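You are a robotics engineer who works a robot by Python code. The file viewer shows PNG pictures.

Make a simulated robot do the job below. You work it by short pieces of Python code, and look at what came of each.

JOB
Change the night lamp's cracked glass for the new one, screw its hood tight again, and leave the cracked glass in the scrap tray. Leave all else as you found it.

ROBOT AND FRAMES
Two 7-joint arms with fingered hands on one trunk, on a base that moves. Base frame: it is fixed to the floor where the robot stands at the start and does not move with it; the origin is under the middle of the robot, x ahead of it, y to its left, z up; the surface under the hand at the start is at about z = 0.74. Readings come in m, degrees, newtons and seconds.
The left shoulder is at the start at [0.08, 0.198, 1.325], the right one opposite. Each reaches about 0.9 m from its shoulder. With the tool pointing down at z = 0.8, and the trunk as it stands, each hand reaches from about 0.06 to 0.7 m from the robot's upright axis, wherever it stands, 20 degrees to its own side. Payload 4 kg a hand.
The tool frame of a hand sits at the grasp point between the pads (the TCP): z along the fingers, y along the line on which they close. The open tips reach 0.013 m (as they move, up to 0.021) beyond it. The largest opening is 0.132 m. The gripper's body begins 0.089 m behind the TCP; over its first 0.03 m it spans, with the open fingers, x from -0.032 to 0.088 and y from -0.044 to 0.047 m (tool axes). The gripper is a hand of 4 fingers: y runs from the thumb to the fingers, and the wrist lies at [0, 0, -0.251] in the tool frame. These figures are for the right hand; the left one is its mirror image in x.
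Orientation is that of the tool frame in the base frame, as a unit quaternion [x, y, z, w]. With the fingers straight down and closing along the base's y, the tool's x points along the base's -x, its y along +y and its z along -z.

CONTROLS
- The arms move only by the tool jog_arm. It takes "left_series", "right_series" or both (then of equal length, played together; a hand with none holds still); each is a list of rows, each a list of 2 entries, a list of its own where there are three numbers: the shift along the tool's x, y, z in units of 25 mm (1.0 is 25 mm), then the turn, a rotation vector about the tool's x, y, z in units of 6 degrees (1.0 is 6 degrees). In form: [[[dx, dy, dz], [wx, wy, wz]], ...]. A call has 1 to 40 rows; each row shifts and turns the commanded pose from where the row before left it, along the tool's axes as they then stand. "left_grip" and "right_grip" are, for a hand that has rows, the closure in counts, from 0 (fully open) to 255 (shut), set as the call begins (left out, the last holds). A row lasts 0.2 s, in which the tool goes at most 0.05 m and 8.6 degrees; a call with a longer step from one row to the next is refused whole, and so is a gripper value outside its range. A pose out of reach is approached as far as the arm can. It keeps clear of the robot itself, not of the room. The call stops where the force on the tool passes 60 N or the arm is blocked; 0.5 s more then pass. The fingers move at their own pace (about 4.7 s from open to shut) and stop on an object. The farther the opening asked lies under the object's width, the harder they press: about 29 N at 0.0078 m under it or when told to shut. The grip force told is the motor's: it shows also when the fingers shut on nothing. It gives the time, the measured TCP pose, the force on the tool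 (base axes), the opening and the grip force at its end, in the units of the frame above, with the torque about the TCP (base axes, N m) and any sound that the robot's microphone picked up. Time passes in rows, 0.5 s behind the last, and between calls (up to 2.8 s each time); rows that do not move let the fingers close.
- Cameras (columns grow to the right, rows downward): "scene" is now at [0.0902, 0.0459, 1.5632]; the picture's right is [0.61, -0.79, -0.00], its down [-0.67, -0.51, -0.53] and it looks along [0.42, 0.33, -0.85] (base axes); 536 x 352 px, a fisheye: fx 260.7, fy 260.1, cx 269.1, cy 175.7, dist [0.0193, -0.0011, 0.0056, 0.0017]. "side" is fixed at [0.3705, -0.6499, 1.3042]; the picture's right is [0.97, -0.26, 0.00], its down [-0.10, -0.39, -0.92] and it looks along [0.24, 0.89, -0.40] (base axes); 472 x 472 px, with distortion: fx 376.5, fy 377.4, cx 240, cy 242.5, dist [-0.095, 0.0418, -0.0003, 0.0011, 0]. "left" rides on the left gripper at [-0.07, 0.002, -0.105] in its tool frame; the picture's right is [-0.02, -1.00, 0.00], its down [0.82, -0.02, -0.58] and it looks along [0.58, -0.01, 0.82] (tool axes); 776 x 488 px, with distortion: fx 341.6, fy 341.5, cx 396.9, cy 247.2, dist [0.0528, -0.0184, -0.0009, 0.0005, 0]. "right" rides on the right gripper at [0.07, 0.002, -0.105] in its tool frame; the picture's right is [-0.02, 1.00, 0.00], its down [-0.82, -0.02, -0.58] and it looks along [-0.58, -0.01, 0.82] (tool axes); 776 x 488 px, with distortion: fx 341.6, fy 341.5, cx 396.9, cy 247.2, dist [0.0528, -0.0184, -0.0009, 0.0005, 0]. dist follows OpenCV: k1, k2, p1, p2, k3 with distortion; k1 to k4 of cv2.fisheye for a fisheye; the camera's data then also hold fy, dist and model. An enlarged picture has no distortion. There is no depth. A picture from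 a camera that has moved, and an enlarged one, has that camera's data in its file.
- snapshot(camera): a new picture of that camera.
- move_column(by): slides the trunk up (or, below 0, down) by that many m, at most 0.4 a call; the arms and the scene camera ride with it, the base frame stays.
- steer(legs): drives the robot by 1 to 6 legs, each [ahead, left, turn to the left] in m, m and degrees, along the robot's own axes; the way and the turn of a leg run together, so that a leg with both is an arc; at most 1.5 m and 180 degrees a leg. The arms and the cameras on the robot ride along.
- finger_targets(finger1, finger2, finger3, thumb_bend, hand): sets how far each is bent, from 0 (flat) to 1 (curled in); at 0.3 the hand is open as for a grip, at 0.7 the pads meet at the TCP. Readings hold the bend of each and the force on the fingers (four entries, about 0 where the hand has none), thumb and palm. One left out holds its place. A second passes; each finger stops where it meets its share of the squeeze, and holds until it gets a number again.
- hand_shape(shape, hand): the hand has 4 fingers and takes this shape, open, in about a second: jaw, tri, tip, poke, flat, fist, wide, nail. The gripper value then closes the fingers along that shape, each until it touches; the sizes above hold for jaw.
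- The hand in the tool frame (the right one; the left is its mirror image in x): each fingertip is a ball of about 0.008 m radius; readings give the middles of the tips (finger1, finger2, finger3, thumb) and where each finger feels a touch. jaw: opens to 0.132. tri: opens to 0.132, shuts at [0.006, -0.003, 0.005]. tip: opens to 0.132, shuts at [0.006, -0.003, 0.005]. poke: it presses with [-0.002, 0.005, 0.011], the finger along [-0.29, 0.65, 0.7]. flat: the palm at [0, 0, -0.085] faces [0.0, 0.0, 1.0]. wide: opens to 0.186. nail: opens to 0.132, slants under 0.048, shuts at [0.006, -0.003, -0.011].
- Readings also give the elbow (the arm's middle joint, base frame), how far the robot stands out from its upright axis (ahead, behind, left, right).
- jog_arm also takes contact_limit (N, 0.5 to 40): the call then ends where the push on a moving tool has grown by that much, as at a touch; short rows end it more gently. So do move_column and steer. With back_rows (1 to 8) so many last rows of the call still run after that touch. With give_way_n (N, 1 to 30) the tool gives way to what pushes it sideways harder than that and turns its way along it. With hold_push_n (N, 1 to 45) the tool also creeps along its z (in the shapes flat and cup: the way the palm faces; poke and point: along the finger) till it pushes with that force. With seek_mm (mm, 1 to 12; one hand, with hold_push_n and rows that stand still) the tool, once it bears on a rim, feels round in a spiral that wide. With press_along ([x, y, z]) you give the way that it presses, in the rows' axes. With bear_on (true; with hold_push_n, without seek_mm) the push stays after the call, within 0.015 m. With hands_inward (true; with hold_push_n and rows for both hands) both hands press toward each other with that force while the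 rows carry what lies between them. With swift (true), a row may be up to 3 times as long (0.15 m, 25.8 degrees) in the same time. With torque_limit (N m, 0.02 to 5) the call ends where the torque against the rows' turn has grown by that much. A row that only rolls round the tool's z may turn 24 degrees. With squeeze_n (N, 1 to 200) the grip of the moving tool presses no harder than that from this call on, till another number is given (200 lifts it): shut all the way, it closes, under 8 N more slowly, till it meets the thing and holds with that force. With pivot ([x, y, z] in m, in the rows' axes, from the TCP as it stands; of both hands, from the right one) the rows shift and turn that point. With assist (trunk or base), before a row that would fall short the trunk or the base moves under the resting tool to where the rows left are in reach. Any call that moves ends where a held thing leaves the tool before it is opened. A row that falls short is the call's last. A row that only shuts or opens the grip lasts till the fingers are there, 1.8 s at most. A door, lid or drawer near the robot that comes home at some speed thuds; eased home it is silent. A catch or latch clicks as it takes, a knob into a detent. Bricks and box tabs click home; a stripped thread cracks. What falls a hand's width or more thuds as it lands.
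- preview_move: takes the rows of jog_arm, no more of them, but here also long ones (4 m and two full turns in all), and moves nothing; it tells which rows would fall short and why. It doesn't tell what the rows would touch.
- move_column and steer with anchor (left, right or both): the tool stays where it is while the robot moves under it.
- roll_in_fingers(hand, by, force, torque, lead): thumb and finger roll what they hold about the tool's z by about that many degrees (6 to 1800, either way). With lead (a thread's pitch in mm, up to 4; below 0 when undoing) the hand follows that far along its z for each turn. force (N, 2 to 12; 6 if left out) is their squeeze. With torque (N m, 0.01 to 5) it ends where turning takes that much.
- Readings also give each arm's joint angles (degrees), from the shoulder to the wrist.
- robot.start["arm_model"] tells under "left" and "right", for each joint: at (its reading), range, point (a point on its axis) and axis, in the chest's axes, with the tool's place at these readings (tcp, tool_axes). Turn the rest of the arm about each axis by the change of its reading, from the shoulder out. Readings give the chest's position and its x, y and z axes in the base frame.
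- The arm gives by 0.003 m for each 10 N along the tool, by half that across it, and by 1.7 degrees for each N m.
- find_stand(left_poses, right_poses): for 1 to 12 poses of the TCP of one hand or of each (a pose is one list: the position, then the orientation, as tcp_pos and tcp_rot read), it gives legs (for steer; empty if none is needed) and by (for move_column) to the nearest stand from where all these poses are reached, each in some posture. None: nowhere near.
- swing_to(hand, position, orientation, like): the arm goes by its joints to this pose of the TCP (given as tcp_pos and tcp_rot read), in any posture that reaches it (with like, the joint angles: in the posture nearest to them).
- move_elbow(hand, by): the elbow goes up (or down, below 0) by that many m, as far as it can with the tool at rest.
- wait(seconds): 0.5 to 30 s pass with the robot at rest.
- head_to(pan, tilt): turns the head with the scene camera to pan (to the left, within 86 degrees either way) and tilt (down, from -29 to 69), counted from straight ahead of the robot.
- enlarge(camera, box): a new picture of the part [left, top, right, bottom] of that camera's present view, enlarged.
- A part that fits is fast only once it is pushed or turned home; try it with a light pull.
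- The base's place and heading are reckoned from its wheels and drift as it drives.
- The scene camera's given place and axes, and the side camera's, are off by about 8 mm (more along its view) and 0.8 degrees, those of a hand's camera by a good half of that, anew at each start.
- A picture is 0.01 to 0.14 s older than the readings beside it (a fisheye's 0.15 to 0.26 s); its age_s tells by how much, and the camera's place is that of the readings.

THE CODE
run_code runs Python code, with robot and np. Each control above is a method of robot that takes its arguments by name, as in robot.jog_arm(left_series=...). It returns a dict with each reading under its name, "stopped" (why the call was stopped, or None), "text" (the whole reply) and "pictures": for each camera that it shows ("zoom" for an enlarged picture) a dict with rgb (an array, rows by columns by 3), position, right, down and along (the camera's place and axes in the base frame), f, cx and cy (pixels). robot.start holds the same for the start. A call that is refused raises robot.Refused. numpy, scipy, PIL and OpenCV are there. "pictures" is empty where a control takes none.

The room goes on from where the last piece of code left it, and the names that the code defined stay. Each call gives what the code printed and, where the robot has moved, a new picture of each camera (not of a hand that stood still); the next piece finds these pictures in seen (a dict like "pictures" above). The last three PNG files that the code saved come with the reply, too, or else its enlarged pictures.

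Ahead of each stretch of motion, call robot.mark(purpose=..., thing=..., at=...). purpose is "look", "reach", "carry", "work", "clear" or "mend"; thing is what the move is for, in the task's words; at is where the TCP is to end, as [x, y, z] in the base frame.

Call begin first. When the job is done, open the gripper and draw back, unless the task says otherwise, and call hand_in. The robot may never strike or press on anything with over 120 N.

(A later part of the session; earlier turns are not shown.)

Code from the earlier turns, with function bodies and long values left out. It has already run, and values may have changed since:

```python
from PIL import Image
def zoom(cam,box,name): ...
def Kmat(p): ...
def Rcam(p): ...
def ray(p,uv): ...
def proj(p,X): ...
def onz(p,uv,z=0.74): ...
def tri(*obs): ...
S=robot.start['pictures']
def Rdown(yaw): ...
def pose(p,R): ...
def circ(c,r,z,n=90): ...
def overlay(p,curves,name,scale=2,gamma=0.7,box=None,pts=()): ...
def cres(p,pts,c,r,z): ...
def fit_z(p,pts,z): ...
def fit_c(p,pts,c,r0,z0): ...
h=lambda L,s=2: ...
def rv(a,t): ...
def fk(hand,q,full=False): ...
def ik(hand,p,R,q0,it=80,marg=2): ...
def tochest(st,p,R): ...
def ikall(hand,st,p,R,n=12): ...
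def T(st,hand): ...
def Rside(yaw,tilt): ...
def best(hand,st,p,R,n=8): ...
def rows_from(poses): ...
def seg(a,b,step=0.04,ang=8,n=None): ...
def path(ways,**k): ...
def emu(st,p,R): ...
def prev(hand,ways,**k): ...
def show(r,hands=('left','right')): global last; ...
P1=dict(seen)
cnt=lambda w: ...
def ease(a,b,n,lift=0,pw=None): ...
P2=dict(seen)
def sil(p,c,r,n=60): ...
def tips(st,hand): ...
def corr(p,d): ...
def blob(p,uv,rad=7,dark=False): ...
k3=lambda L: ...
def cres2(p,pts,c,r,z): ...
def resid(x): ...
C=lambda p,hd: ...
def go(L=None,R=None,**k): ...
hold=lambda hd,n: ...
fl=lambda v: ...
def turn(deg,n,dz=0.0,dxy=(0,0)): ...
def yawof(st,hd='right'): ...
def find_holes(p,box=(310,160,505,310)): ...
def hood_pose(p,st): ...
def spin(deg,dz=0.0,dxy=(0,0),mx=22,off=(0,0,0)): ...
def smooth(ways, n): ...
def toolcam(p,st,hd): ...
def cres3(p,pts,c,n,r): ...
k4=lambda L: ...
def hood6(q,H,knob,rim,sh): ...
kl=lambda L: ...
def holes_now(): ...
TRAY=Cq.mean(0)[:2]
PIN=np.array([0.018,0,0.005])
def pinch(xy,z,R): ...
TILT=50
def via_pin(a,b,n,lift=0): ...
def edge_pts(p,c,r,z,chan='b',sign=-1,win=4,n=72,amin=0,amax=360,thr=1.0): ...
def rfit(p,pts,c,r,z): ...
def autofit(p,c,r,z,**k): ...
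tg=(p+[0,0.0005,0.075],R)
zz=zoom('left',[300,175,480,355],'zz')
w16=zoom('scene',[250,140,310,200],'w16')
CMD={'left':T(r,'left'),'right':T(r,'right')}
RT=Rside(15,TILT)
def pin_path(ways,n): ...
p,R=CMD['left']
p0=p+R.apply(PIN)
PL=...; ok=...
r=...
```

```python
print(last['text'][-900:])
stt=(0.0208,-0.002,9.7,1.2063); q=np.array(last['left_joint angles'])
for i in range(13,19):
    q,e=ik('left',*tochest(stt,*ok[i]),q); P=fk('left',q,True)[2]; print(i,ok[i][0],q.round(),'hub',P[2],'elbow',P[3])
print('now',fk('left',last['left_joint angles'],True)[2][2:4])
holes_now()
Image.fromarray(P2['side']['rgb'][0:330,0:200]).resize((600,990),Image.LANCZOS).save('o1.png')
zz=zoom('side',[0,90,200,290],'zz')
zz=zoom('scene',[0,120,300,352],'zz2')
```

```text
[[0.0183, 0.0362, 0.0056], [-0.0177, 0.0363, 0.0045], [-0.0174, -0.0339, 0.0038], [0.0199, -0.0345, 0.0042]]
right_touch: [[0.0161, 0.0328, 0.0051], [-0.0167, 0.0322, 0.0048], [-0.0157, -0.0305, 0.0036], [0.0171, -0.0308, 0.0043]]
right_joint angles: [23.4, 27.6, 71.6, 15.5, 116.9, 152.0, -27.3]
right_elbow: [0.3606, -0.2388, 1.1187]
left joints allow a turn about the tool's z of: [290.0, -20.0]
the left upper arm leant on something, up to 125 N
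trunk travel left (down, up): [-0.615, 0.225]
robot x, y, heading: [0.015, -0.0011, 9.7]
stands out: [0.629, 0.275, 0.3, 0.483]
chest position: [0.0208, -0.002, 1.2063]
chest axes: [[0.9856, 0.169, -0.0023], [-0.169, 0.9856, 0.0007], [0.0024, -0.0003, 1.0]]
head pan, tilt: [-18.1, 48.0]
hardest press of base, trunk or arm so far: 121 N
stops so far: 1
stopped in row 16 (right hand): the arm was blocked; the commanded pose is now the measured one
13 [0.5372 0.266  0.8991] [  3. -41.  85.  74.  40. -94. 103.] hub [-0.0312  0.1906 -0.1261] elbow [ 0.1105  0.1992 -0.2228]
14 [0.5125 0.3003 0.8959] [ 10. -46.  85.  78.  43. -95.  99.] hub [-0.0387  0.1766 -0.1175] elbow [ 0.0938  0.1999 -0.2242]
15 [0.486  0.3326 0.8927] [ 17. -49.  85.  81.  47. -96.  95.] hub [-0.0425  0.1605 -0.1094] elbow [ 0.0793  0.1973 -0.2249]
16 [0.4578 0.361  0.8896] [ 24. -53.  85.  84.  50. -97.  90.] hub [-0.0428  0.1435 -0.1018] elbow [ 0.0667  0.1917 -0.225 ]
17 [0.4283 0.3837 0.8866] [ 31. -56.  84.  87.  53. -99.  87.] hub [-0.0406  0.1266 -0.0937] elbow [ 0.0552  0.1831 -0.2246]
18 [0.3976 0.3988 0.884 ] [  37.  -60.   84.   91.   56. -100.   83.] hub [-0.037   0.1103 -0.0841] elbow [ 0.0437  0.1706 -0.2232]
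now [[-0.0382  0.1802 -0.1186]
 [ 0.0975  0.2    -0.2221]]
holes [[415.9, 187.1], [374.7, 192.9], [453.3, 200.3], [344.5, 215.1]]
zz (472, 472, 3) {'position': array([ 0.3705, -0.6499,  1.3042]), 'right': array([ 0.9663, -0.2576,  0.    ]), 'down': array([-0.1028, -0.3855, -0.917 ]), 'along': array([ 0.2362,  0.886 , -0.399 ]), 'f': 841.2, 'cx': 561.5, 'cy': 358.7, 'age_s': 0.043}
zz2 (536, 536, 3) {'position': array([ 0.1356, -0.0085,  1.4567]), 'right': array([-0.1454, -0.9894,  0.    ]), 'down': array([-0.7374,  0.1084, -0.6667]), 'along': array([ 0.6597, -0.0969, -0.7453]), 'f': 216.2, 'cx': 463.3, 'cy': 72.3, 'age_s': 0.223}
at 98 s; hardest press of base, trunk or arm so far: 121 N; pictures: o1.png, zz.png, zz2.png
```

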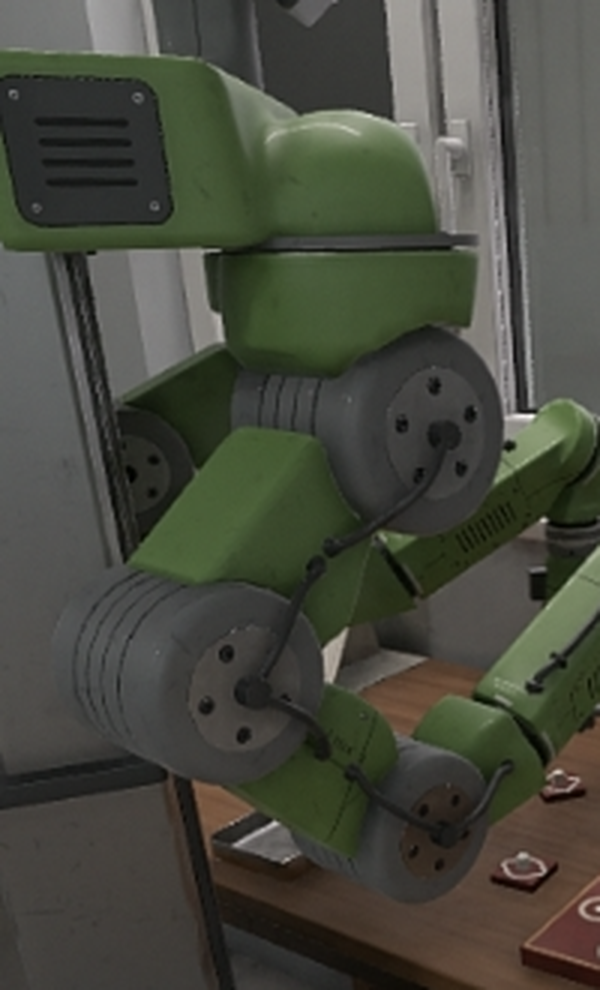

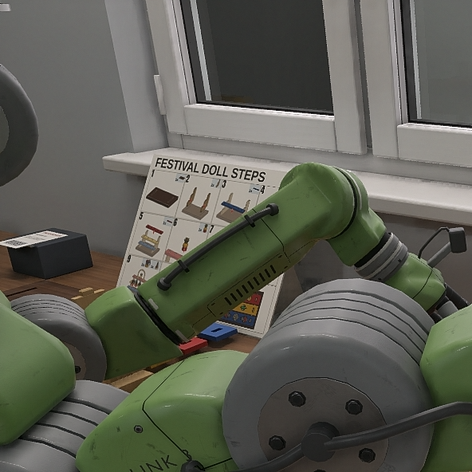

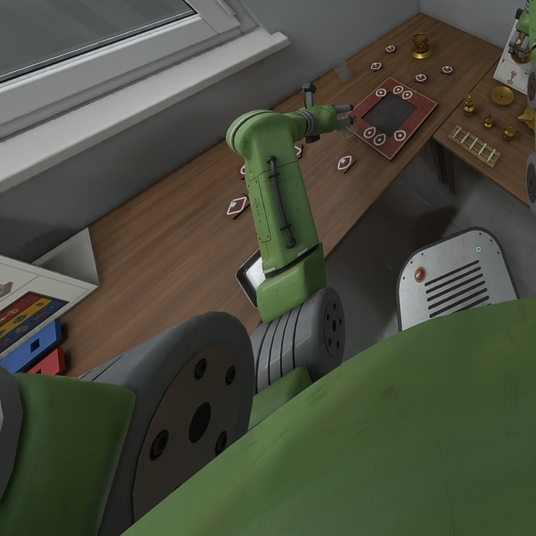

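```python
for uv in [(395,415),(432,435),(322,453),(730,352),(776,335),(700,238)]: print(uv,onz(S['left'],uv,0))
c=np.array([-0.09,-0.106]); overlay(S['left'],[circ(c,0.28,0.0),circ(c,0.28,0.23)],'o1',scale=1.4); overlay(P1['left'],[circ(c,0.28,0.0)],'o2',scale=1.4)
```

```text
(395, 415) [-1.5838  0.1788  0.    ]
(432, 435) [-1.8063 -0.0568  0.    ]
(322, 453) [-2.0515  0.6514  0.    ]
(730, 352) [-0.9515 -1.4074  0.    ]
(776, 335) [-0.8262 -1.5432  0.    ]
(700, 238) [-0.3069 -0.9289  0.    ]
at 98 s; hardest press of base, trunk or arm so far: 121 N; pictures: o1.png, o2.png
```

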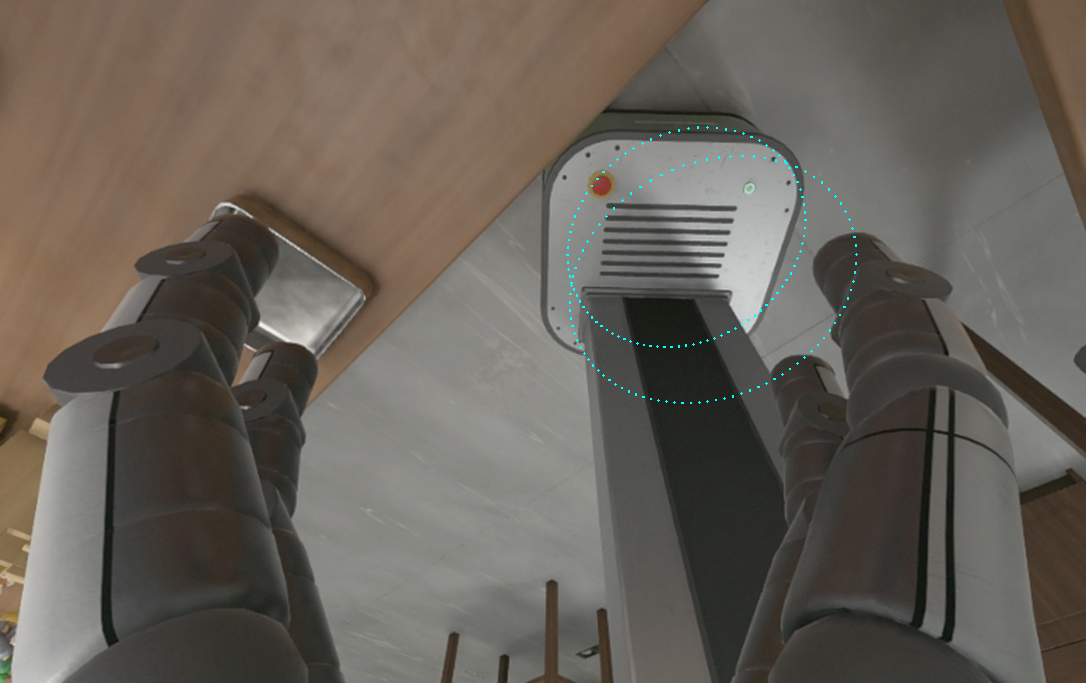

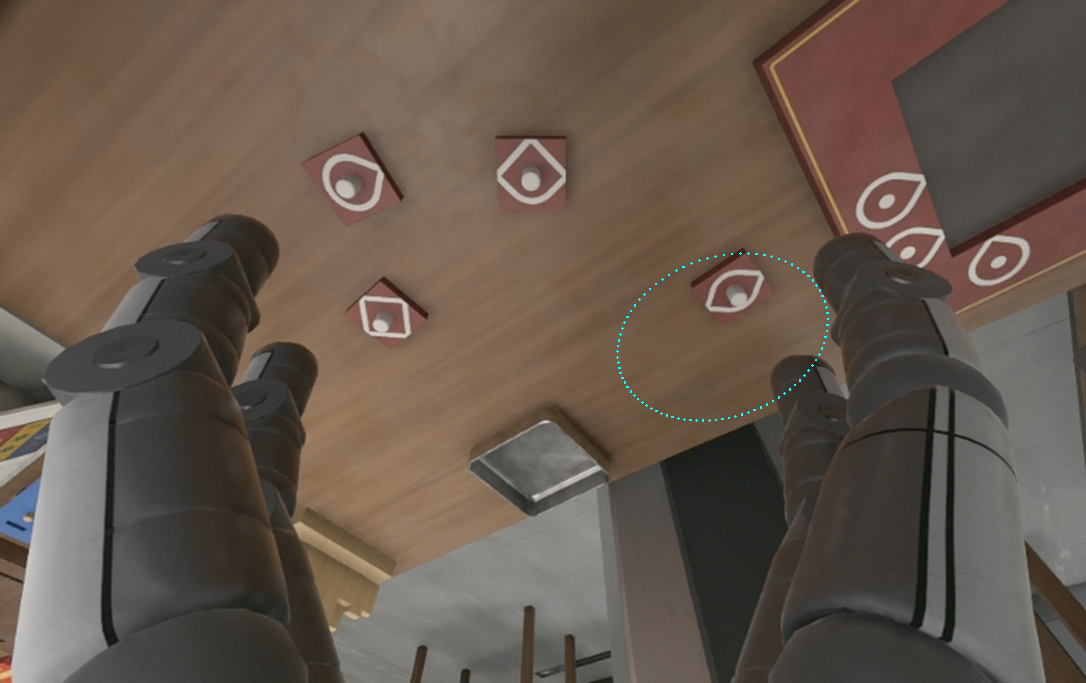

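```python
robot.mark(purpose='mend',thing='cracked glass',at=fl(pinch(TRAY,0.885,Rside(31,TILT))[0]))
r=robot.steer(legs=[[-0.149,-0.042,35.3]]); show(r)
CMD={'left':T(r,'left'),'right':T(r,'right')}; holes_now(); print(tips(r,'left'))
```

```text
t 101.9 stopped: None | base [-0.0911, -0.1061, 46.0] chest [-0.0886, -0.102, 1.205]
   left_touch : [None, [0.0184, 0.0255, 0.0064], [0.0191, -0.0259, 0.0044], None]
   right_touch : [[0.0164, 0.0333, 0.0051], [-0.0161, 0.0325, 0.0045], [-0.0162, -0.0308, 0.0039], [0.0171, -0.0308, 0.0051]]
   the left upper arm leant on something, up to 24 N : 
   hardest press of base, trunk or arm so far : 121 N
   stops so far : 1
left [0.1389 0.4272 0.8997] z [ 0.543  0.34  -0.768] y [-0.538  0.843 -0.008] F [0.0, 0.5, -0.9] M [-0.01, 0.0, 0.03] w 0.0438 gf 7.8
   ff [0.0, 7.4, 7.5, 0.0, 0.0, 0.1] q [8.4, -41.9, 81.3, 80.5, 44.6, -98.9, 101.4] elbow [-0.1637, 0.1133, 0.9722]
right [0.5983 0.0257 0.9611] z [ 0.001  0.011 -1.   ] y [-0.973  0.232  0.001] F [0.5, -0.5, -2.4] M [-0.01, -0.02, -0.02] w 0.0546 gf 28.2
   ff [32.8, 32.5, 35.2, 0.0, 33.4, 0.1] q [23.4, 27.5, 71.6, 15.6, 117.0, 151.9, -27.3] elbow [0.3239, -0.0935, 1.1183]
holes [[415.9, 187.0], [374.7, 192.8], [453.6, 200.6], [344.5, 215.1]]
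[[0.1424 0.4495 0.9097]
 [0.113  0.4489 0.8841]
 [0.1463 0.395  0.8843]
 [0.1675 0.413  0.908 ]]
at 102 s; hardest press of base, trunk or arm so far: 121 N; pictures: scene, right, left, side
```

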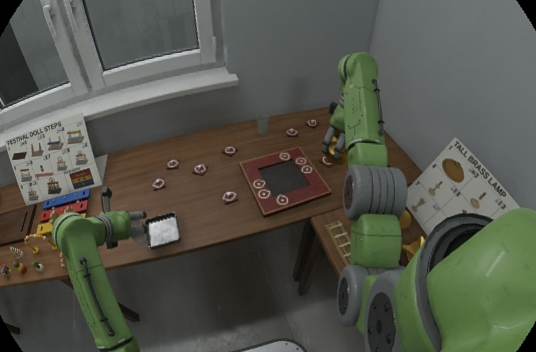

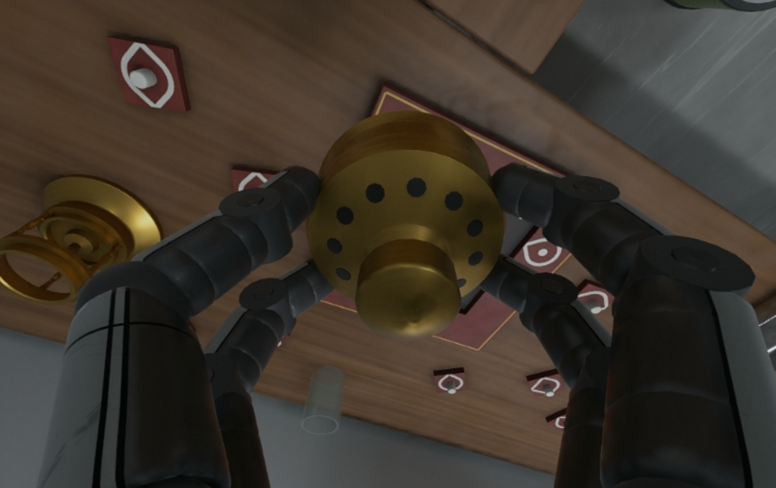

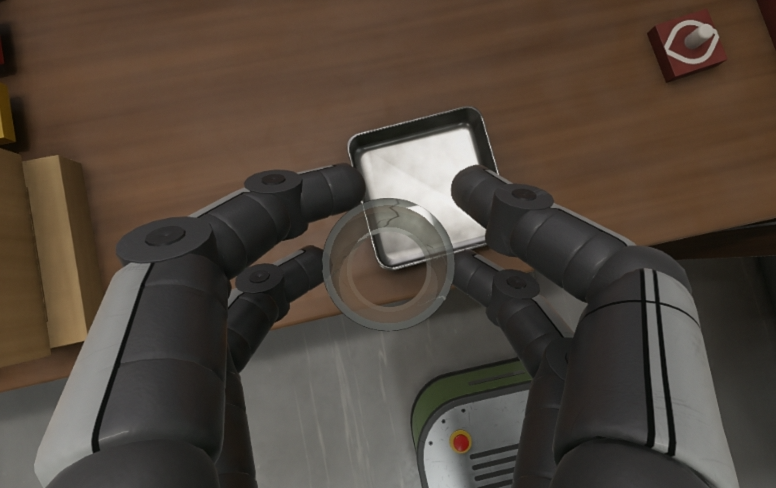

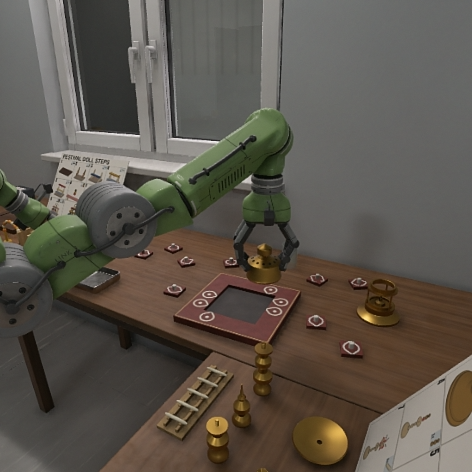

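```python
q=C(seen['left'],'left')
a=onz(q,(476,109),0.762); b=onz(q,(387,269),0.762); TR2=((a+b)/2)[:2]; print(a,b,TR2,onz(q,(351,138),0.762))
def hubs(hd,P,st=None):
    st=st or last; stt=(*st['chest position'][:2],st['robot x, y, heading'][2],st['chest position'][2]); q=np.array(st[hd+'_joint angles'])
    for i,pp in enumerate(P):
        q,e=ik(hd,*tochest(stt,*pp),q)
        if i%2==0 or i==len(P)-1: print(i,q.round(),round(e,4),fk(hd,q,True)[2][2])
RT=Rside(32,TILT); p,R=CMD['left']; p0=p+R.apply(PIN)
PL=pin_path([(p0,R),([*(p0[:2]*0.25+TR2*0.75),0.866],RT),([*TR2,0.822],RT)],10); hubs('left',PL)
txt=robot.preview_move(left_series=rows_from(PL))['text']; print(txt); assert 'every row' in txt
robot.mark(purpose='carry',thing='cracked glass',at=fl(pinch(TR2,0.812,RT)[0]))
r=go(PL); print(tips(r,'left'))
```

```text
[0.2748 0.4329 0.762 ] [0.1299 0.4205 0.762 ] [0.2023 0.4267] [0.1994 0.5015 0.762 ]
0 [  9. -42.  81.  80.  45. -99. 101.] 0.0 [-0.0308  0.1808 -0.1255]
2 [  6. -39.  81.  78.  43. -98. 103.] 0.0002 [-0.0256  0.1856 -0.1304]
4 [  3. -34.  79.  74.  40. -95. 104.] 0.0003 [-0.0156  0.1923 -0.1383]
6 [  1. -31.  76.  71.  37. -92. 104.] 0.0001 [-0.0084  0.1957 -0.143 ]
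8 [ -0. -29.  73.  69.  35. -88. 102.] 0.0003 [-0.0033  0.1975 -0.146 ]
10 [ -0. -29.  71.  69.  34. -85. 101.] 0.0001 [-0.0016  0.1979 -0.147 ]
every row is in reach
left fingertips at the last pose, as now bent (base frame): [[0.214, 0.454, 0.847], [0.185, 0.453, 0.822], [0.218, 0.399, 0.822], [0.239, 0.416, 0.846]]
t 104.6 stopped: None | base [-0.0911, -0.1061, 46.0] chest [-0.0882, -0.1019, 1.205]
   left_touch : [None, [0.0181, 0.0262, 0.0068], [0.0188, -0.025, 0.0048], None]
   right_touch : [[0.0169, 0.0336, 0.0051], [-0.0154, 0.0318, 0.0045], [-0.0157, -0.0315, 0.0036], [0.0174, -0.0311, 0.0057]]
   left joints allow a turn about the tool's z of : [280.0, -70.0]
   hardest press of base, trunk or arm so far : 121 N
   stops so far : 1
left [0.2106 0.4317 0.8384] z [ 0.547  0.342 -0.764] y [-0.529  0.849  0.001] F [-0.7, -0.1, -1.1] M [-0.02, -0.01, -0.01] w 0.0438 gf 8.0
   ff [0.0, 7.5, 7.5, 0.0, 0.0, 0.0] q [-0.7, -29.7, 71.3, 68.8, 33.4, -84.2, 101.1] elbow [-0.1391, 0.1286, 0.9603]
right [0.5984 0.0258 0.961 ] z [ 0.001  0.011 -1.   ] y [-0.973  0.232  0.001] F [-0.4, 0.3, -1.0] M [-0.01, 0.01, -0.03] w 0.0546 gf 28.7
   ff [32.8, 32.3, 35.2, 0.0, 33.3, 0.0] q [23.4, 27.4, 71.8, 15.6, 116.9, 152.0, -27.3] elbow [0.3239, -0.0935, 1.1183]
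[[0.2144 0.4538 0.8487]
 [0.185  0.4538 0.823 ]
 [0.2176 0.3996 0.8226]
 [0.239  0.4171 0.8466]]
at 105 s; hardest press of base, trunk or arm so far: 121 N; pictures: scene, left, side
```

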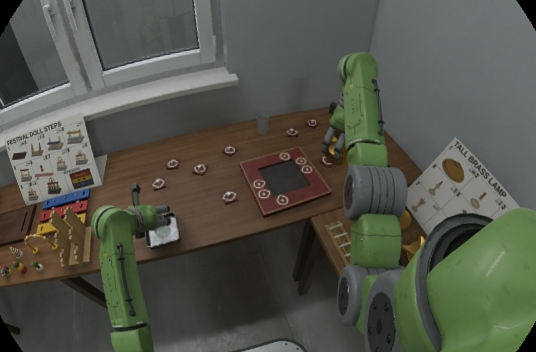

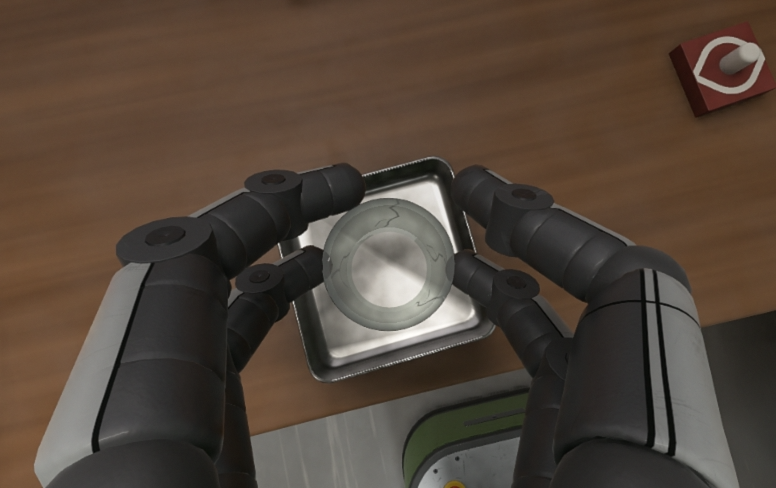

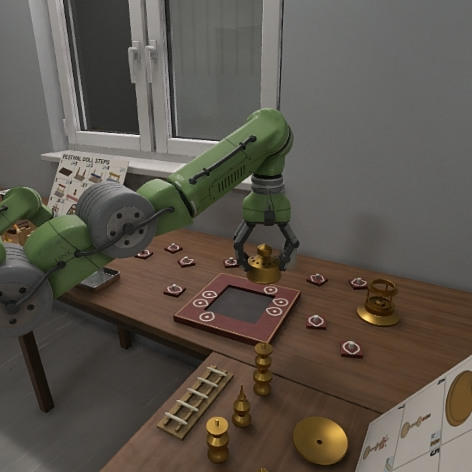

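```python
p,R=CMD['left']
r=go(path([CMD['left'],(p+[0,0,-0.015],R)],n=10),contact_limit=2); print(tips(r,'left'))
zz=zoom('left',[300,175,480,355],'zz')
```

```text
t 106.7 stopped: stopped in row 8 (left hand): the force on the tool changed by as much as was asked; the commanded pose now lies on the row's line, as far along as the tool got | base [-0.0911, -0.1061, 46.0] chest [-0.0884, -0.102, 1.2049]
   left_touch : [None, [0.0182, 0.0253, 0.0061], [0.0191, -0.0255, 0.0048], None]
   right_touch : [[0.0163, 0.0326, 0.0042], [-0.0163, 0.0318, 0.0048], [-0.0154, -0.0308, 0.0041], [0.0174, -0.0306, 0.0045]]
   left joints allow a turn about the tool's z of : [280.0, -70.0]
   hardest press of base, trunk or arm so far : 121 N
   stops so far : 1
   stopped in row 8 (left hand) : the force on the tool changed by as much as was asked; the commanded pose now lies on the row's line, as far along as the tool got
left [0.2103 0.4319 0.8304] z [ 0.546  0.344 -0.764] y [-0.531  0.847  0.002] F [0.1, 0.0, 0.4] M [0.02, 0.0, 0.0] w 0.0438 gf 8.4
   ff [0.1, 7.7, 7.4, 0.0, 0.1, 0.0] q [-0.7, -29.3, 70.4, 68.2, 32.9, -82.9, 100.4] elbow [-0.14, 0.1308, 0.9564]
right [0.5984 0.0257 0.9611] z [ 0.001  0.011 -1.   ] y [-0.973  0.232  0.001] F [0.9, 0.3, -2.4] M [0.02, -0.01, 0.01] w 0.0547 gf 29.0
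   ff [32.8, 32.3, 35.3, 0.0, 33.6, 0.1] q [23.4, 27.4, 71.7, 15.6, 117.0, 152.0, -27.3] elbow [0.3239, -0.0935, 1.1183]
[[0.214  0.454  0.8407]
 [0.1846 0.454  0.8151]
 [0.2174 0.3998 0.8146]
 [0.2387 0.4174 0.8385]]
zz (487, 776, 3) {'position': array([0.1979, 0.426 , 0.9543]), 'right': array([ 0.5458, -0.8377,  0.0136]), 'down': array([-0.8342, -0.5449, -0.0856]), 'along': array([ 0.0791,  0.0354, -0.9962]), 'f': 928.0, 'cx': 406.5, 'cy': 195.6, 'age_s': 0.02}
at 107 s; hardest press of base, trunk or arm so far: 121 N; pictures: scene, left, side, zz.png
```

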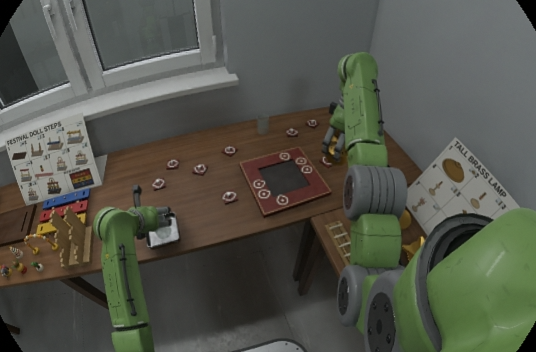

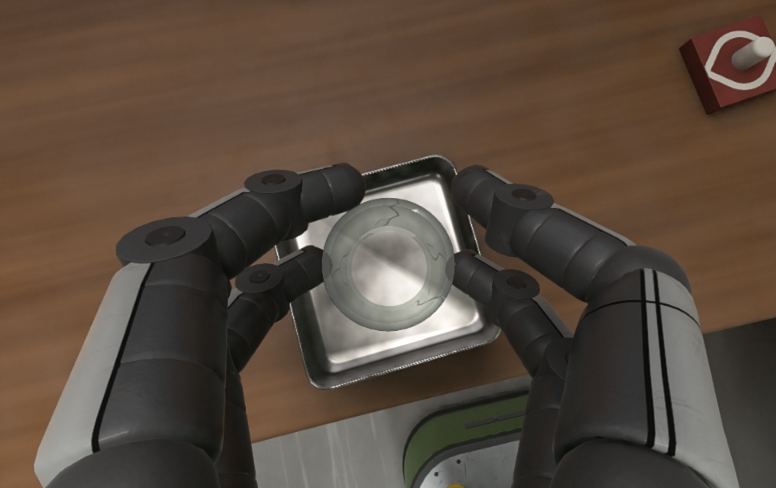

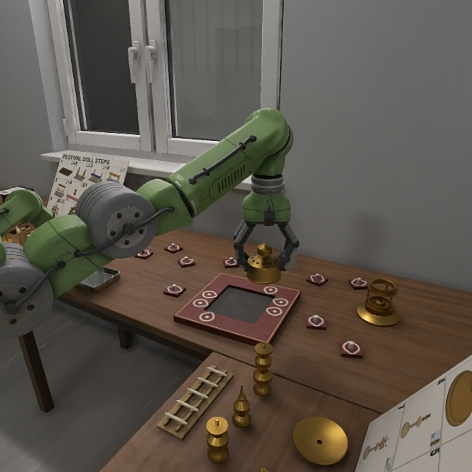

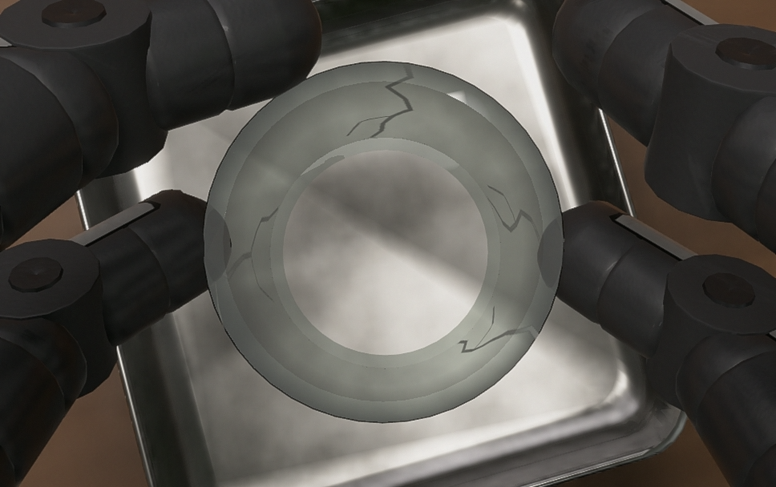

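```python
print('sill corner',tri((S['side'],(277,187)),(P1['scene'],(146,206)),(P2['scene'],(131,182)),(S['scene'],(285,72))))
print('wall',onz(C(P1['right'],'right'),(560,356)),onz(C(P1['right'],'right'),(450,398)),'glass',onz(C(P1['right'],'right'),(524,378),0.817))
robot.mark(purpose='clear',thing='cracked glass',at=[0.27,0.33,0.89])
r=go(hold('left',1),left_grip=cnt(0.076)); print(r['left_fingertips'])
assert max(r['left_finger forces'])<1 and min(abs(t[1]) for t in r['left_fingertips'])>0.04
th=np.radians(46); tgt=np.array([-0.0884,-0.102])+np.array([[np.cos(th),-np.sin(th)],[np.sin(th),np.cos(th)]])@[0.565,0.04]
p,R=CMD['left']; p0=p+R.apply(PIN)
PL=pin_path([(p0,R),(p0+[0,0,0.03],R),(p0+[0.008,-0.01,0.05],R),([*tgt,0.875],Rside(33,TILT))],10); hubs('left',PL)
txt=robot.preview_move(left_series=rows_from(PL))['text']; print(txt); assert 'every row' in txt
r=go(PL)
```

```text
sill corner (array([0.8103, 0.511 , 0.9703]), [0.0013, 0.0064, 0.0033, 0.0085])
wall [0.8551 0.4754 0.74  ] [0.9815 0.3458 0.74  ] glass [0.8064 0.3816 0.817 ]
t 108.7 stopped: None | base [-0.0911, -0.1061, 46.0] chest [-0.0883, -0.102, 1.205]
   left_mean force : [-0.12, 0.12, 0.2]
   right_mean force : [0.01, 0.0, -1.79]
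   right_touch : [[0.0163, 0.0334, 0.0038], [-0.0161, 0.0317, 0.0049], [-0.0159, -0.0306, 0.0033], [0.0175, -0.0308, 0.0045]]
   left joints allow a turn about the tool's z of : [280.0, -70.0]
   hardest press of base, trunk or arm so far : 121 N
   stops so far : 1
left [0.2113 0.4333 0.8283] z [ 0.546  0.344 -0.764] y [-0.531  0.847  0.002] F [0.0, -0.8, 0.1] M [-0.02, -0.03, -0.03] w 0.0763 gf 0.0
   ff [0.0, 0.1, 0.0, 0.0, 0.1, 0.0] q [-0.6, -29.1, 70.2, 68.1, 32.8, -82.6, 100.2] elbow [-0.1382, 0.1306, 0.9557]
right [0.5984 0.0257 0.9611] z [ 0.001  0.011 -1.   ] y [-0.973  0.232  0.001] F [0.1, 1.0, -0.8] M [-0.02, 0.0, 0.01] w 0.0547 gf 29.0
   ff [32.9, 32.4, 35.3, 0.1, 33.4, 0.1] q [23.4, 27.4, 71.8, 15.6, 116.9, 152.0, -27.3] elbow [0.3239, -0.0935, 1.1183]
[[-0.0176, 0.0463, 0.0064], [0.018, 0.0467, 0.0059], [0.0181, -0.0459, 0.0051], [-0.0186, -0.046, 0.0048]]
0 [ -0. -29.  70.  68.  33. -83. 100.] 0.0 [-0.0033  0.1979 -0.146 ]
2 [ -0. -30.  73.  69.  34. -87. 102.] 0.0002 [-0.0039  0.1979 -0.1457]
4 [ -3. -30.  77.  69.  34. -91. 107.] 0.0 [-0.0044  0.202  -0.1453]
6 [ -9. -30.  78.  69.  31. -92. 113.] 0.0 [-0.0041  0.2101 -0.145 ]
8 [-16. -29.  78.  68.  26. -92. 120.] 0.0 [ 0.0002  0.2198 -0.1462]
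10 [-20. -28.  78.  67.  23. -92. 124.] 0.0001 [ 0.0046  0.2245 -0.1477]
every row is in reach
left fingertips at the last pose, as now bent (base frame): [[0.274, 0.385, 0.896], [0.251, 0.37, 0.873], [0.3, 0.292, 0.874], [0.323, 0.307, 0.897]]
t 111.2 stopped: None | base [-0.0911, -0.1061, 46.0] chest [-0.0881, -0.1022, 1.205]
   right_touch : [[0.0161, 0.0333, 0.0035], [-0.0161, 0.0314, 0.0046], [-0.0162, -0.0311, 0.0045], [0.017, -0.0314, 0.0046]]
   left joints allow a turn about the tool's z of : [300.0, -50.0]
   hardest press of base, trunk or arm so far : 121 N
   stops so far : 1
left [0.2847 0.3352 0.8911] z [ 0.538  0.348 -0.767] y [-0.541  0.841  0.002] F [-0.3, 0.0, -0.4] M [0.02, 0.01, 0.0] w 0.0763 gf 0.2
   ff [0.0, 0.1, 0.0, 0.0, 0.0, 0.1] q [-20.5, -28.8, 78.9, 66.8, 22.6, -92.1, 123.9] elbow [-0.1152, 0.1211, 0.9783]
right [0.5986 0.0255 0.961 ] z [ 0.001  0.011 -1.   ] y [-0.973  0.232  0.001] F [0.7, -0.2, -1.8] M [0.01, 0.03, 0.02] w 0.0547 gf 29.0
   ff [33.0, 32.3, 35.3, 0.1, 33.6, 0.0] q [23.4, 27.4, 71.8, 15.6, 116.9, 152.0, -27.3] elbow [0.3239, -0.0935, 1.1183]
at 111 s; hardest press of base, trunk or arm so far: 121 N; pictures: scene, left, side
```

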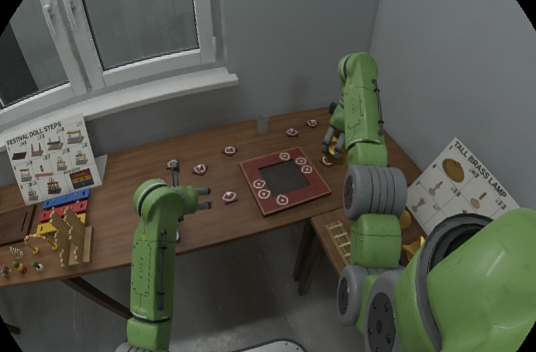

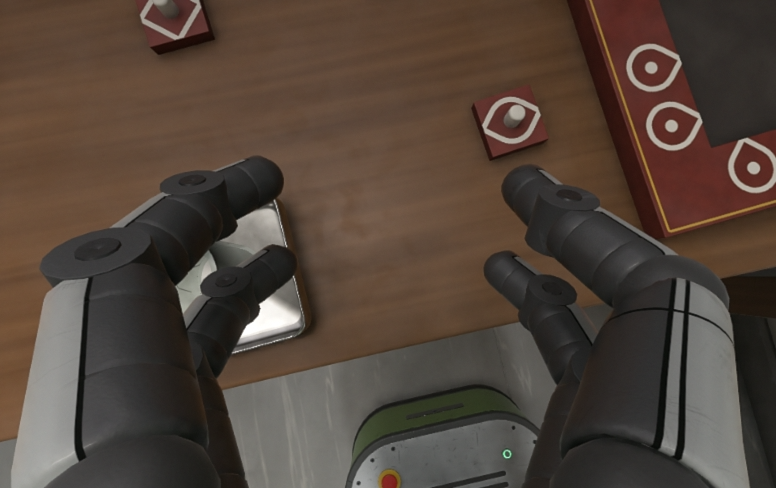

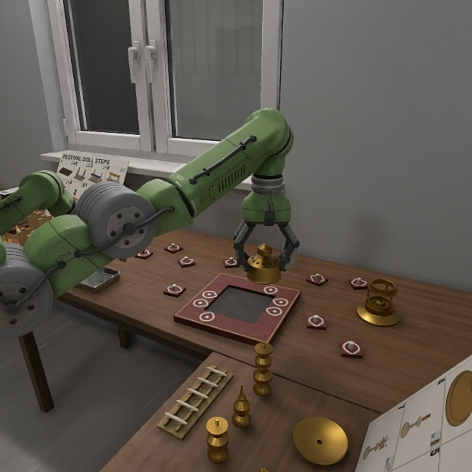

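```python
NEW=np.array([0.806,0.382])
robot.mark(purpose='reach',thing='new glass',at=fl(pinch(NEW,0.811,Rside(-3,TILT))[0]))
r=robot.steer(legs=[[0.436,0.128,-36.3]]); show(r)
CMD={'left':T(r,'left'),'right':T(r,'right')}; holes_now(); print(tips(r,'left'))
zz=zoom('side',[55,235,135,315],'zz')
```

```text
t 115.0 stopped: None | base [0.2351, 0.2098, 9.5] chest [0.2353, 0.2116, 1.2046]
   right_touch : [[0.016, 0.0332, 0.0046], [-0.0164, 0.0327, 0.0044], [-0.0158, -0.0308, 0.004], [0.0169, -0.031, 0.006]]
   hardest press of base, trunk or arm so far : 121 N
   stops so far : 1
left [0.795  0.341  0.8905] z [ 0.642 -0.043 -0.766] y [0.068 0.998 0.001] F [-0.5, 0.3, 0.6] M [-0.01, 0.02, -0.04] w 0.0763 gf 0.0
   ff [0.0, 0.0, 0.0, 0.0, 0.0, 0.0] q [-20.5, -28.9, 78.9, 66.9, 22.7, -92.0, 123.8] elbow [0.347, 0.4069, 0.9779]
right [ 0.8622 -0.0953  0.9599] z [ 0.007  0.005 -1.   ] y [-0.646  0.763 -0.001] F [0.1, -0.6, -1.4] M [-0.03, 0.01, -0.01] w 0.0546 gf 29.2
   ff [32.9, 32.4, 35.2, 0.0, 33.4, 0.0] q [23.4, 27.4, 71.8, 15.6, 116.9, 152.0, -27.3] elbow [0.5773, -0.0269, 1.1171]
holes [[415.9, 187.1], [374.8, 192.8], [453.1, 200.2], [344.6, 215.0]]
[[0.8157 0.386  0.897 ]
 [0.7882 0.3883 0.8745]
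 [0.7813 0.2959 0.8749]
 [0.8092 0.2939 0.8987]]
zz (472, 472, 3) {'position': array([ 0.3705, -0.6499,  1.3042]), 'right': array([ 0.9663, -0.2576,  0.    ]), 'down': array([-0.1028, -0.3855, -0.917 ]), 'along': array([ 0.2362,  0.886 , -0.399 ]), 'f': 2112.0, 'cx': 1065.6, 'cy': 48.9, 'age_s': 0.03}
at 115 s; hardest press of base, trunk or arm so far: 121 N; pictures: scene, right, left, side, zz.png
```

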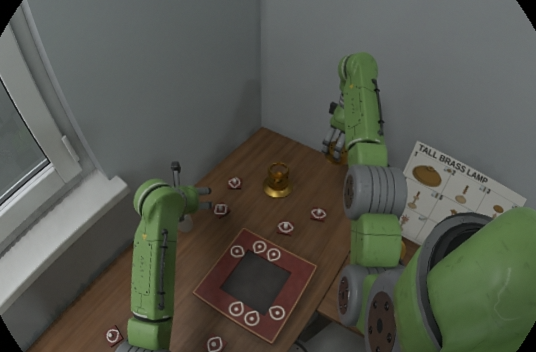

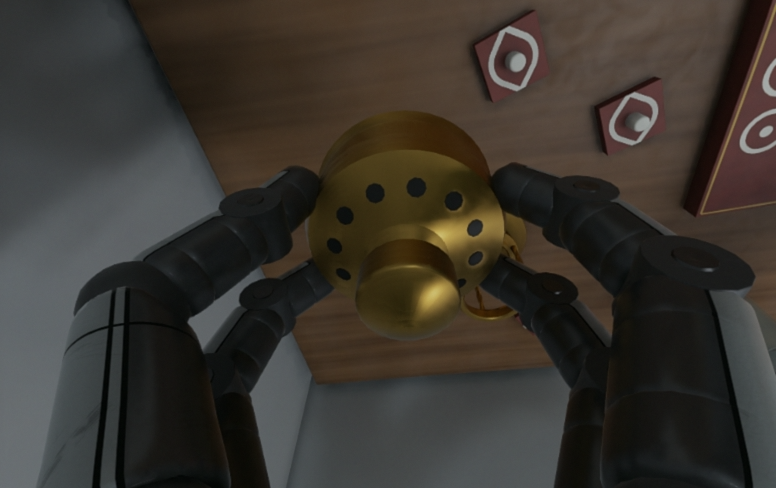

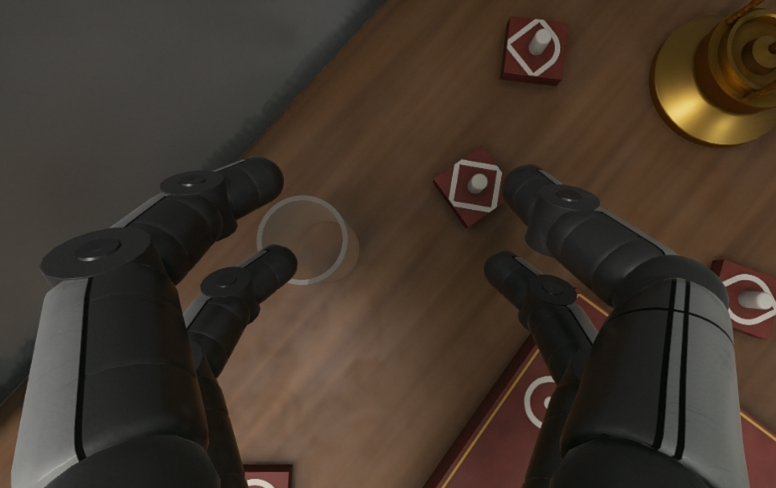

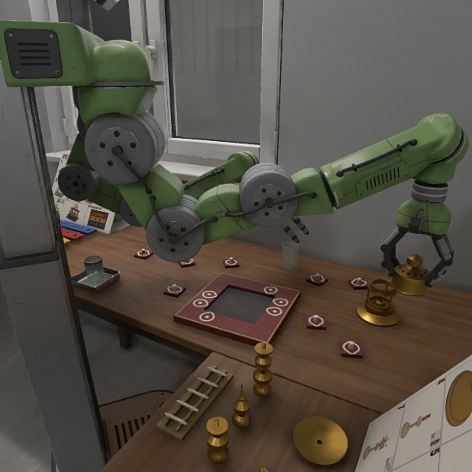

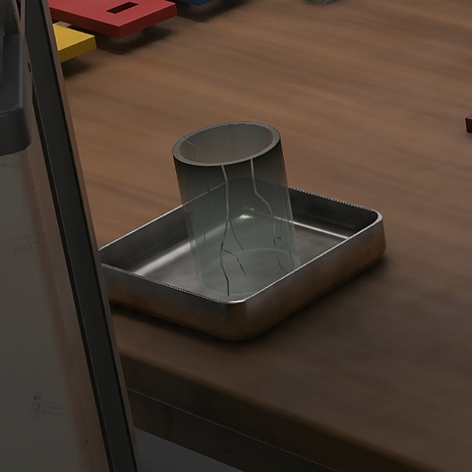

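```python
P16=dict(seen); r16=last; q=C(seen['left'],'left')
f,pts=autofit(q,onz(q,(302.5,240),0.8175),0.0258,0.8175,win=3); print('new',f)
ZT=q['position'][2]-(q['position'][2]-0.8175)*0.0258/f[0][2]; print('top z by size',ZT)
print('lamp',fit_z(q,[(653,80),(660,108),(690,136),(725,144),(760,137),(665,42),(700,18)],0.7455))
NEW=f[0][:2]; assert np.linalg.norm(NEW-[0.806,0.382])<0.015 and abs(ZT-0.8175)<0.004
RN=Rside(-4,TILT); p,R=CMD['left']; p0=p+R.apply(PIN)
PL=pin_path([(p0,R),([*(NEW*0.9+0.1*p0[:2]),0.847],RN),([*NEW,0.83],RN),([*NEW,0.8118],RN)],9); hubs('left',PL)
txt=robot.preview_move(left_series=rows_from(PL))['text']; print(txt); assert 'every row' in txt
robot.mark(purpose='reach',thing='new glass',at=fl(PL[-1][0]))
r=go(PL); print(tips(r,'left')[1:3].mean(0))
q=C(robot.snapshot(camera='left')['pictures']['left'],'left'); f,pts=autofit(q,NEW,0.0258,0.8175,win=6); print('new',f)
```

```text
new (array([0.8053, 0.3908, 0.026 ]), 1e-05, 64)
top z by size 0.8188323505400116
lamp (array([0.9294, 0.0667, 0.0544]), 0.74)
0 [-20. -29.  79.  67.  23. -92. 124.] 0.0 [ 0.0032  0.2255 -0.1468]
2 [-18. -28.  78.  66.  24. -91. 121.] 0.0002 [ 0.0043  0.2216 -0.1481]
4 [-14. -26.  76.  65.  25. -89. 117.] 0.0003 [ 0.0069  0.2159 -0.1502]
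6 [-12. -25.  73.  64.  25. -85. 114.] 0.0002 [ 0.009   0.2129 -0.1515]
8 [-12. -25.  71.  63.  24. -81. 112.] 0.0001 [ 0.0095  0.2125 -0.1518]
9 [-12. -25.  70.  63.  24. -81. 112.] 0.0 [ 0.0097  0.2124 -0.1519]
every row is in reach
left fingertips at the last pose, as now bent (base frame): [[0.837, 0.435, 0.834], [0.809, 0.437, 0.811], [0.802, 0.346, 0.812], [0.83, 0.344, 0.835]]
t 117.3 stopped: None | base [0.2351, 0.2098, 9.5] chest [0.2352, 0.2117, 1.2046]
   right_touch : [[0.0159, 0.0335, 0.0046], [-0.0149, 0.0315, 0.0053], [-0.0165, -0.031, 0.0035], [0.0166, -0.0307, 0.0057]]
   left joints allow a turn about the tool's z of : [290.0, -60.0]
   hardest press of base, trunk or arm so far : 121 N
   stops so far : 1
left [0.8162 0.3917 0.8274] z [ 0.642 -0.043 -0.766] y [0.068 0.998 0.001] F [0.2, 0.5, -0.2] M [-0.01, -0.03, 0.0] w 0.0763 gf 0.0
   ff [0.0, 0.1, 0.0, 0.0, 0.0, 0.0] q [-12.3, -25.1, 70.4, 62.8, 23.6, -80.3, 111.7] elbow [0.3527, 0.4207, 0.9607]
right [ 0.8621 -0.0954  0.9598] z [ 0.007  0.005 -1.   ] y [-0.646  0.763 -0.001] F [-0.4, 1.2, -1.6] M [-0.02, -0.04, 0.02] w 0.0547 gf 29.3
   ff [33.0, 32.4, 35.4, 0.1, 33.5, 0.0] q [23.4, 27.4, 71.8, 15.6, 116.9, 152.0, -27.3] elbow [0.5773, -0.0269, 1.1171]
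[0.806  0.3928 0.8116]
new (array([0.803 , 0.3909, 0.0258]), 1e-05, 72)
at 117 s; hardest press of base, trunk or arm so far: 121 N; pictures: scene, left, side
```

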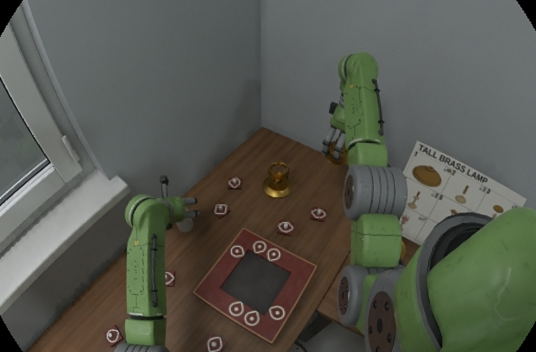

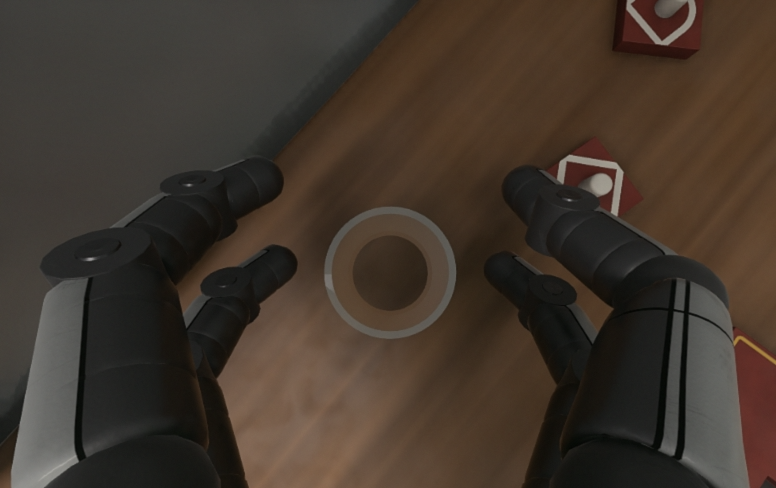

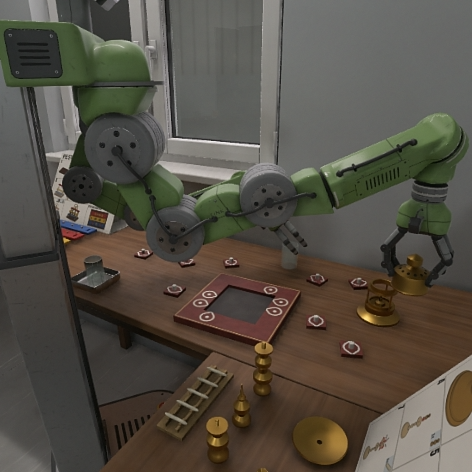

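```python
p,R=CMD['left']; tg=(p+[-0.0027,-0.0007,0],R)
r=go([CMD['left'],tg]+[tg]*9,left_grip=cnt(0.038),squeeze_n=8); print(r['left_fingertips']); print(tips(r,'left'))
zz=zoom('left',[300,175,480,355],'zz'); zs=zoom('side',[255,205,325,275],'zs')
```

```text
t 119.8 stopped: None | base [0.2351, 0.2098, 9.5] chest [0.2353, 0.2117, 1.2046]
   left_mean force : [0.12, 0.06, -0.64]
   left_touch : [None, [0.0195, 0.0247, 0.005], [0.0176, -0.0267, 0.0048], None]
   right_mean force : [0.07, 0.11, -1.79]
   right_touch : [[0.0161, 0.0327, 0.0041], [-0.0161, 0.0314, 0.0052], [-0.016, -0.0308, 0.0037], [0.0166, -0.0309, 0.0048]]
   left joints allow a turn about the tool's z of : [290.0, -60.0]
   hardest press of base, trunk or arm so far : 121 N
   stops so far : 1
left [0.8152 0.3904 0.8263] z [ 0.642 -0.043 -0.766] y [0.068 0.998 0.001] F [0.0, 0.7, -0.3] M [-0.01, 0.02, 0.05] w 0.0407 gf 7.6
   ff [0.0, 6.3, 6.4, 0.0, 0.0, 0.0] q [-12.5, -25.7, 70.6, 63.2, 23.5, -80.3, 112.0] elbow [0.3507, 0.4164, 0.9592]
right [ 0.8621 -0.0954  0.9598] z [ 0.007  0.005 -1.   ] y [-0.646  0.763 -0.001] F [-0.8, 0.1, -2.1] M [0.01, 0.03, 0.01] w 0.0547 gf 28.7
   ff [33.0, 32.3, 35.4, 0.0, 33.5, 0.0] q [23.4, 27.4, 71.8, 15.6, 116.9, 152.0, -27.3] elbow [0.5773, -0.0269, 1.1171]
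[[-0.0183, 0.0198, 0.0019], [0.0179, 0.031, 0.0056], [0.0174, -0.0305, 0.005], [-0.0178, -0.0224, 0.0036]]
[[0.8317 0.4091 0.8366]
 [0.8072 0.422  0.8105]
 [0.8031 0.3607 0.8112]
 [0.8296 0.367  0.835 ]]
zz (487, 776, 3) {'position': array([0.8007, 0.3931, 0.9519]), 'right': array([-0.0466, -0.9988,  0.0145]), 'down': array([-0.9956,  0.0452, -0.082 ]), 'along': array([ 0.0813, -0.0183, -0.9965]), 'f': 928.0, 'cx': 406.5, 'cy': 195.6, 'age_s': 0.025}
zs (472, 472, 3) {'position': array([ 0.3705, -0.6499,  1.3042]), 'right': array([ 0.9663, -0.2576,  0.    ]), 'down': array([-0.1028, -0.3855, -0.917 ]), 'along': array([ 0.2362,  0.886 , -0.399 ]), 'f': 2521.5, 'cx': -100.3, 'cy': 252.7, 'age_s': 0.028}
at 120 s; hardest press of base, trunk or arm so far: 121 N; pictures: scene, left, side, zz.png, zs.png
```

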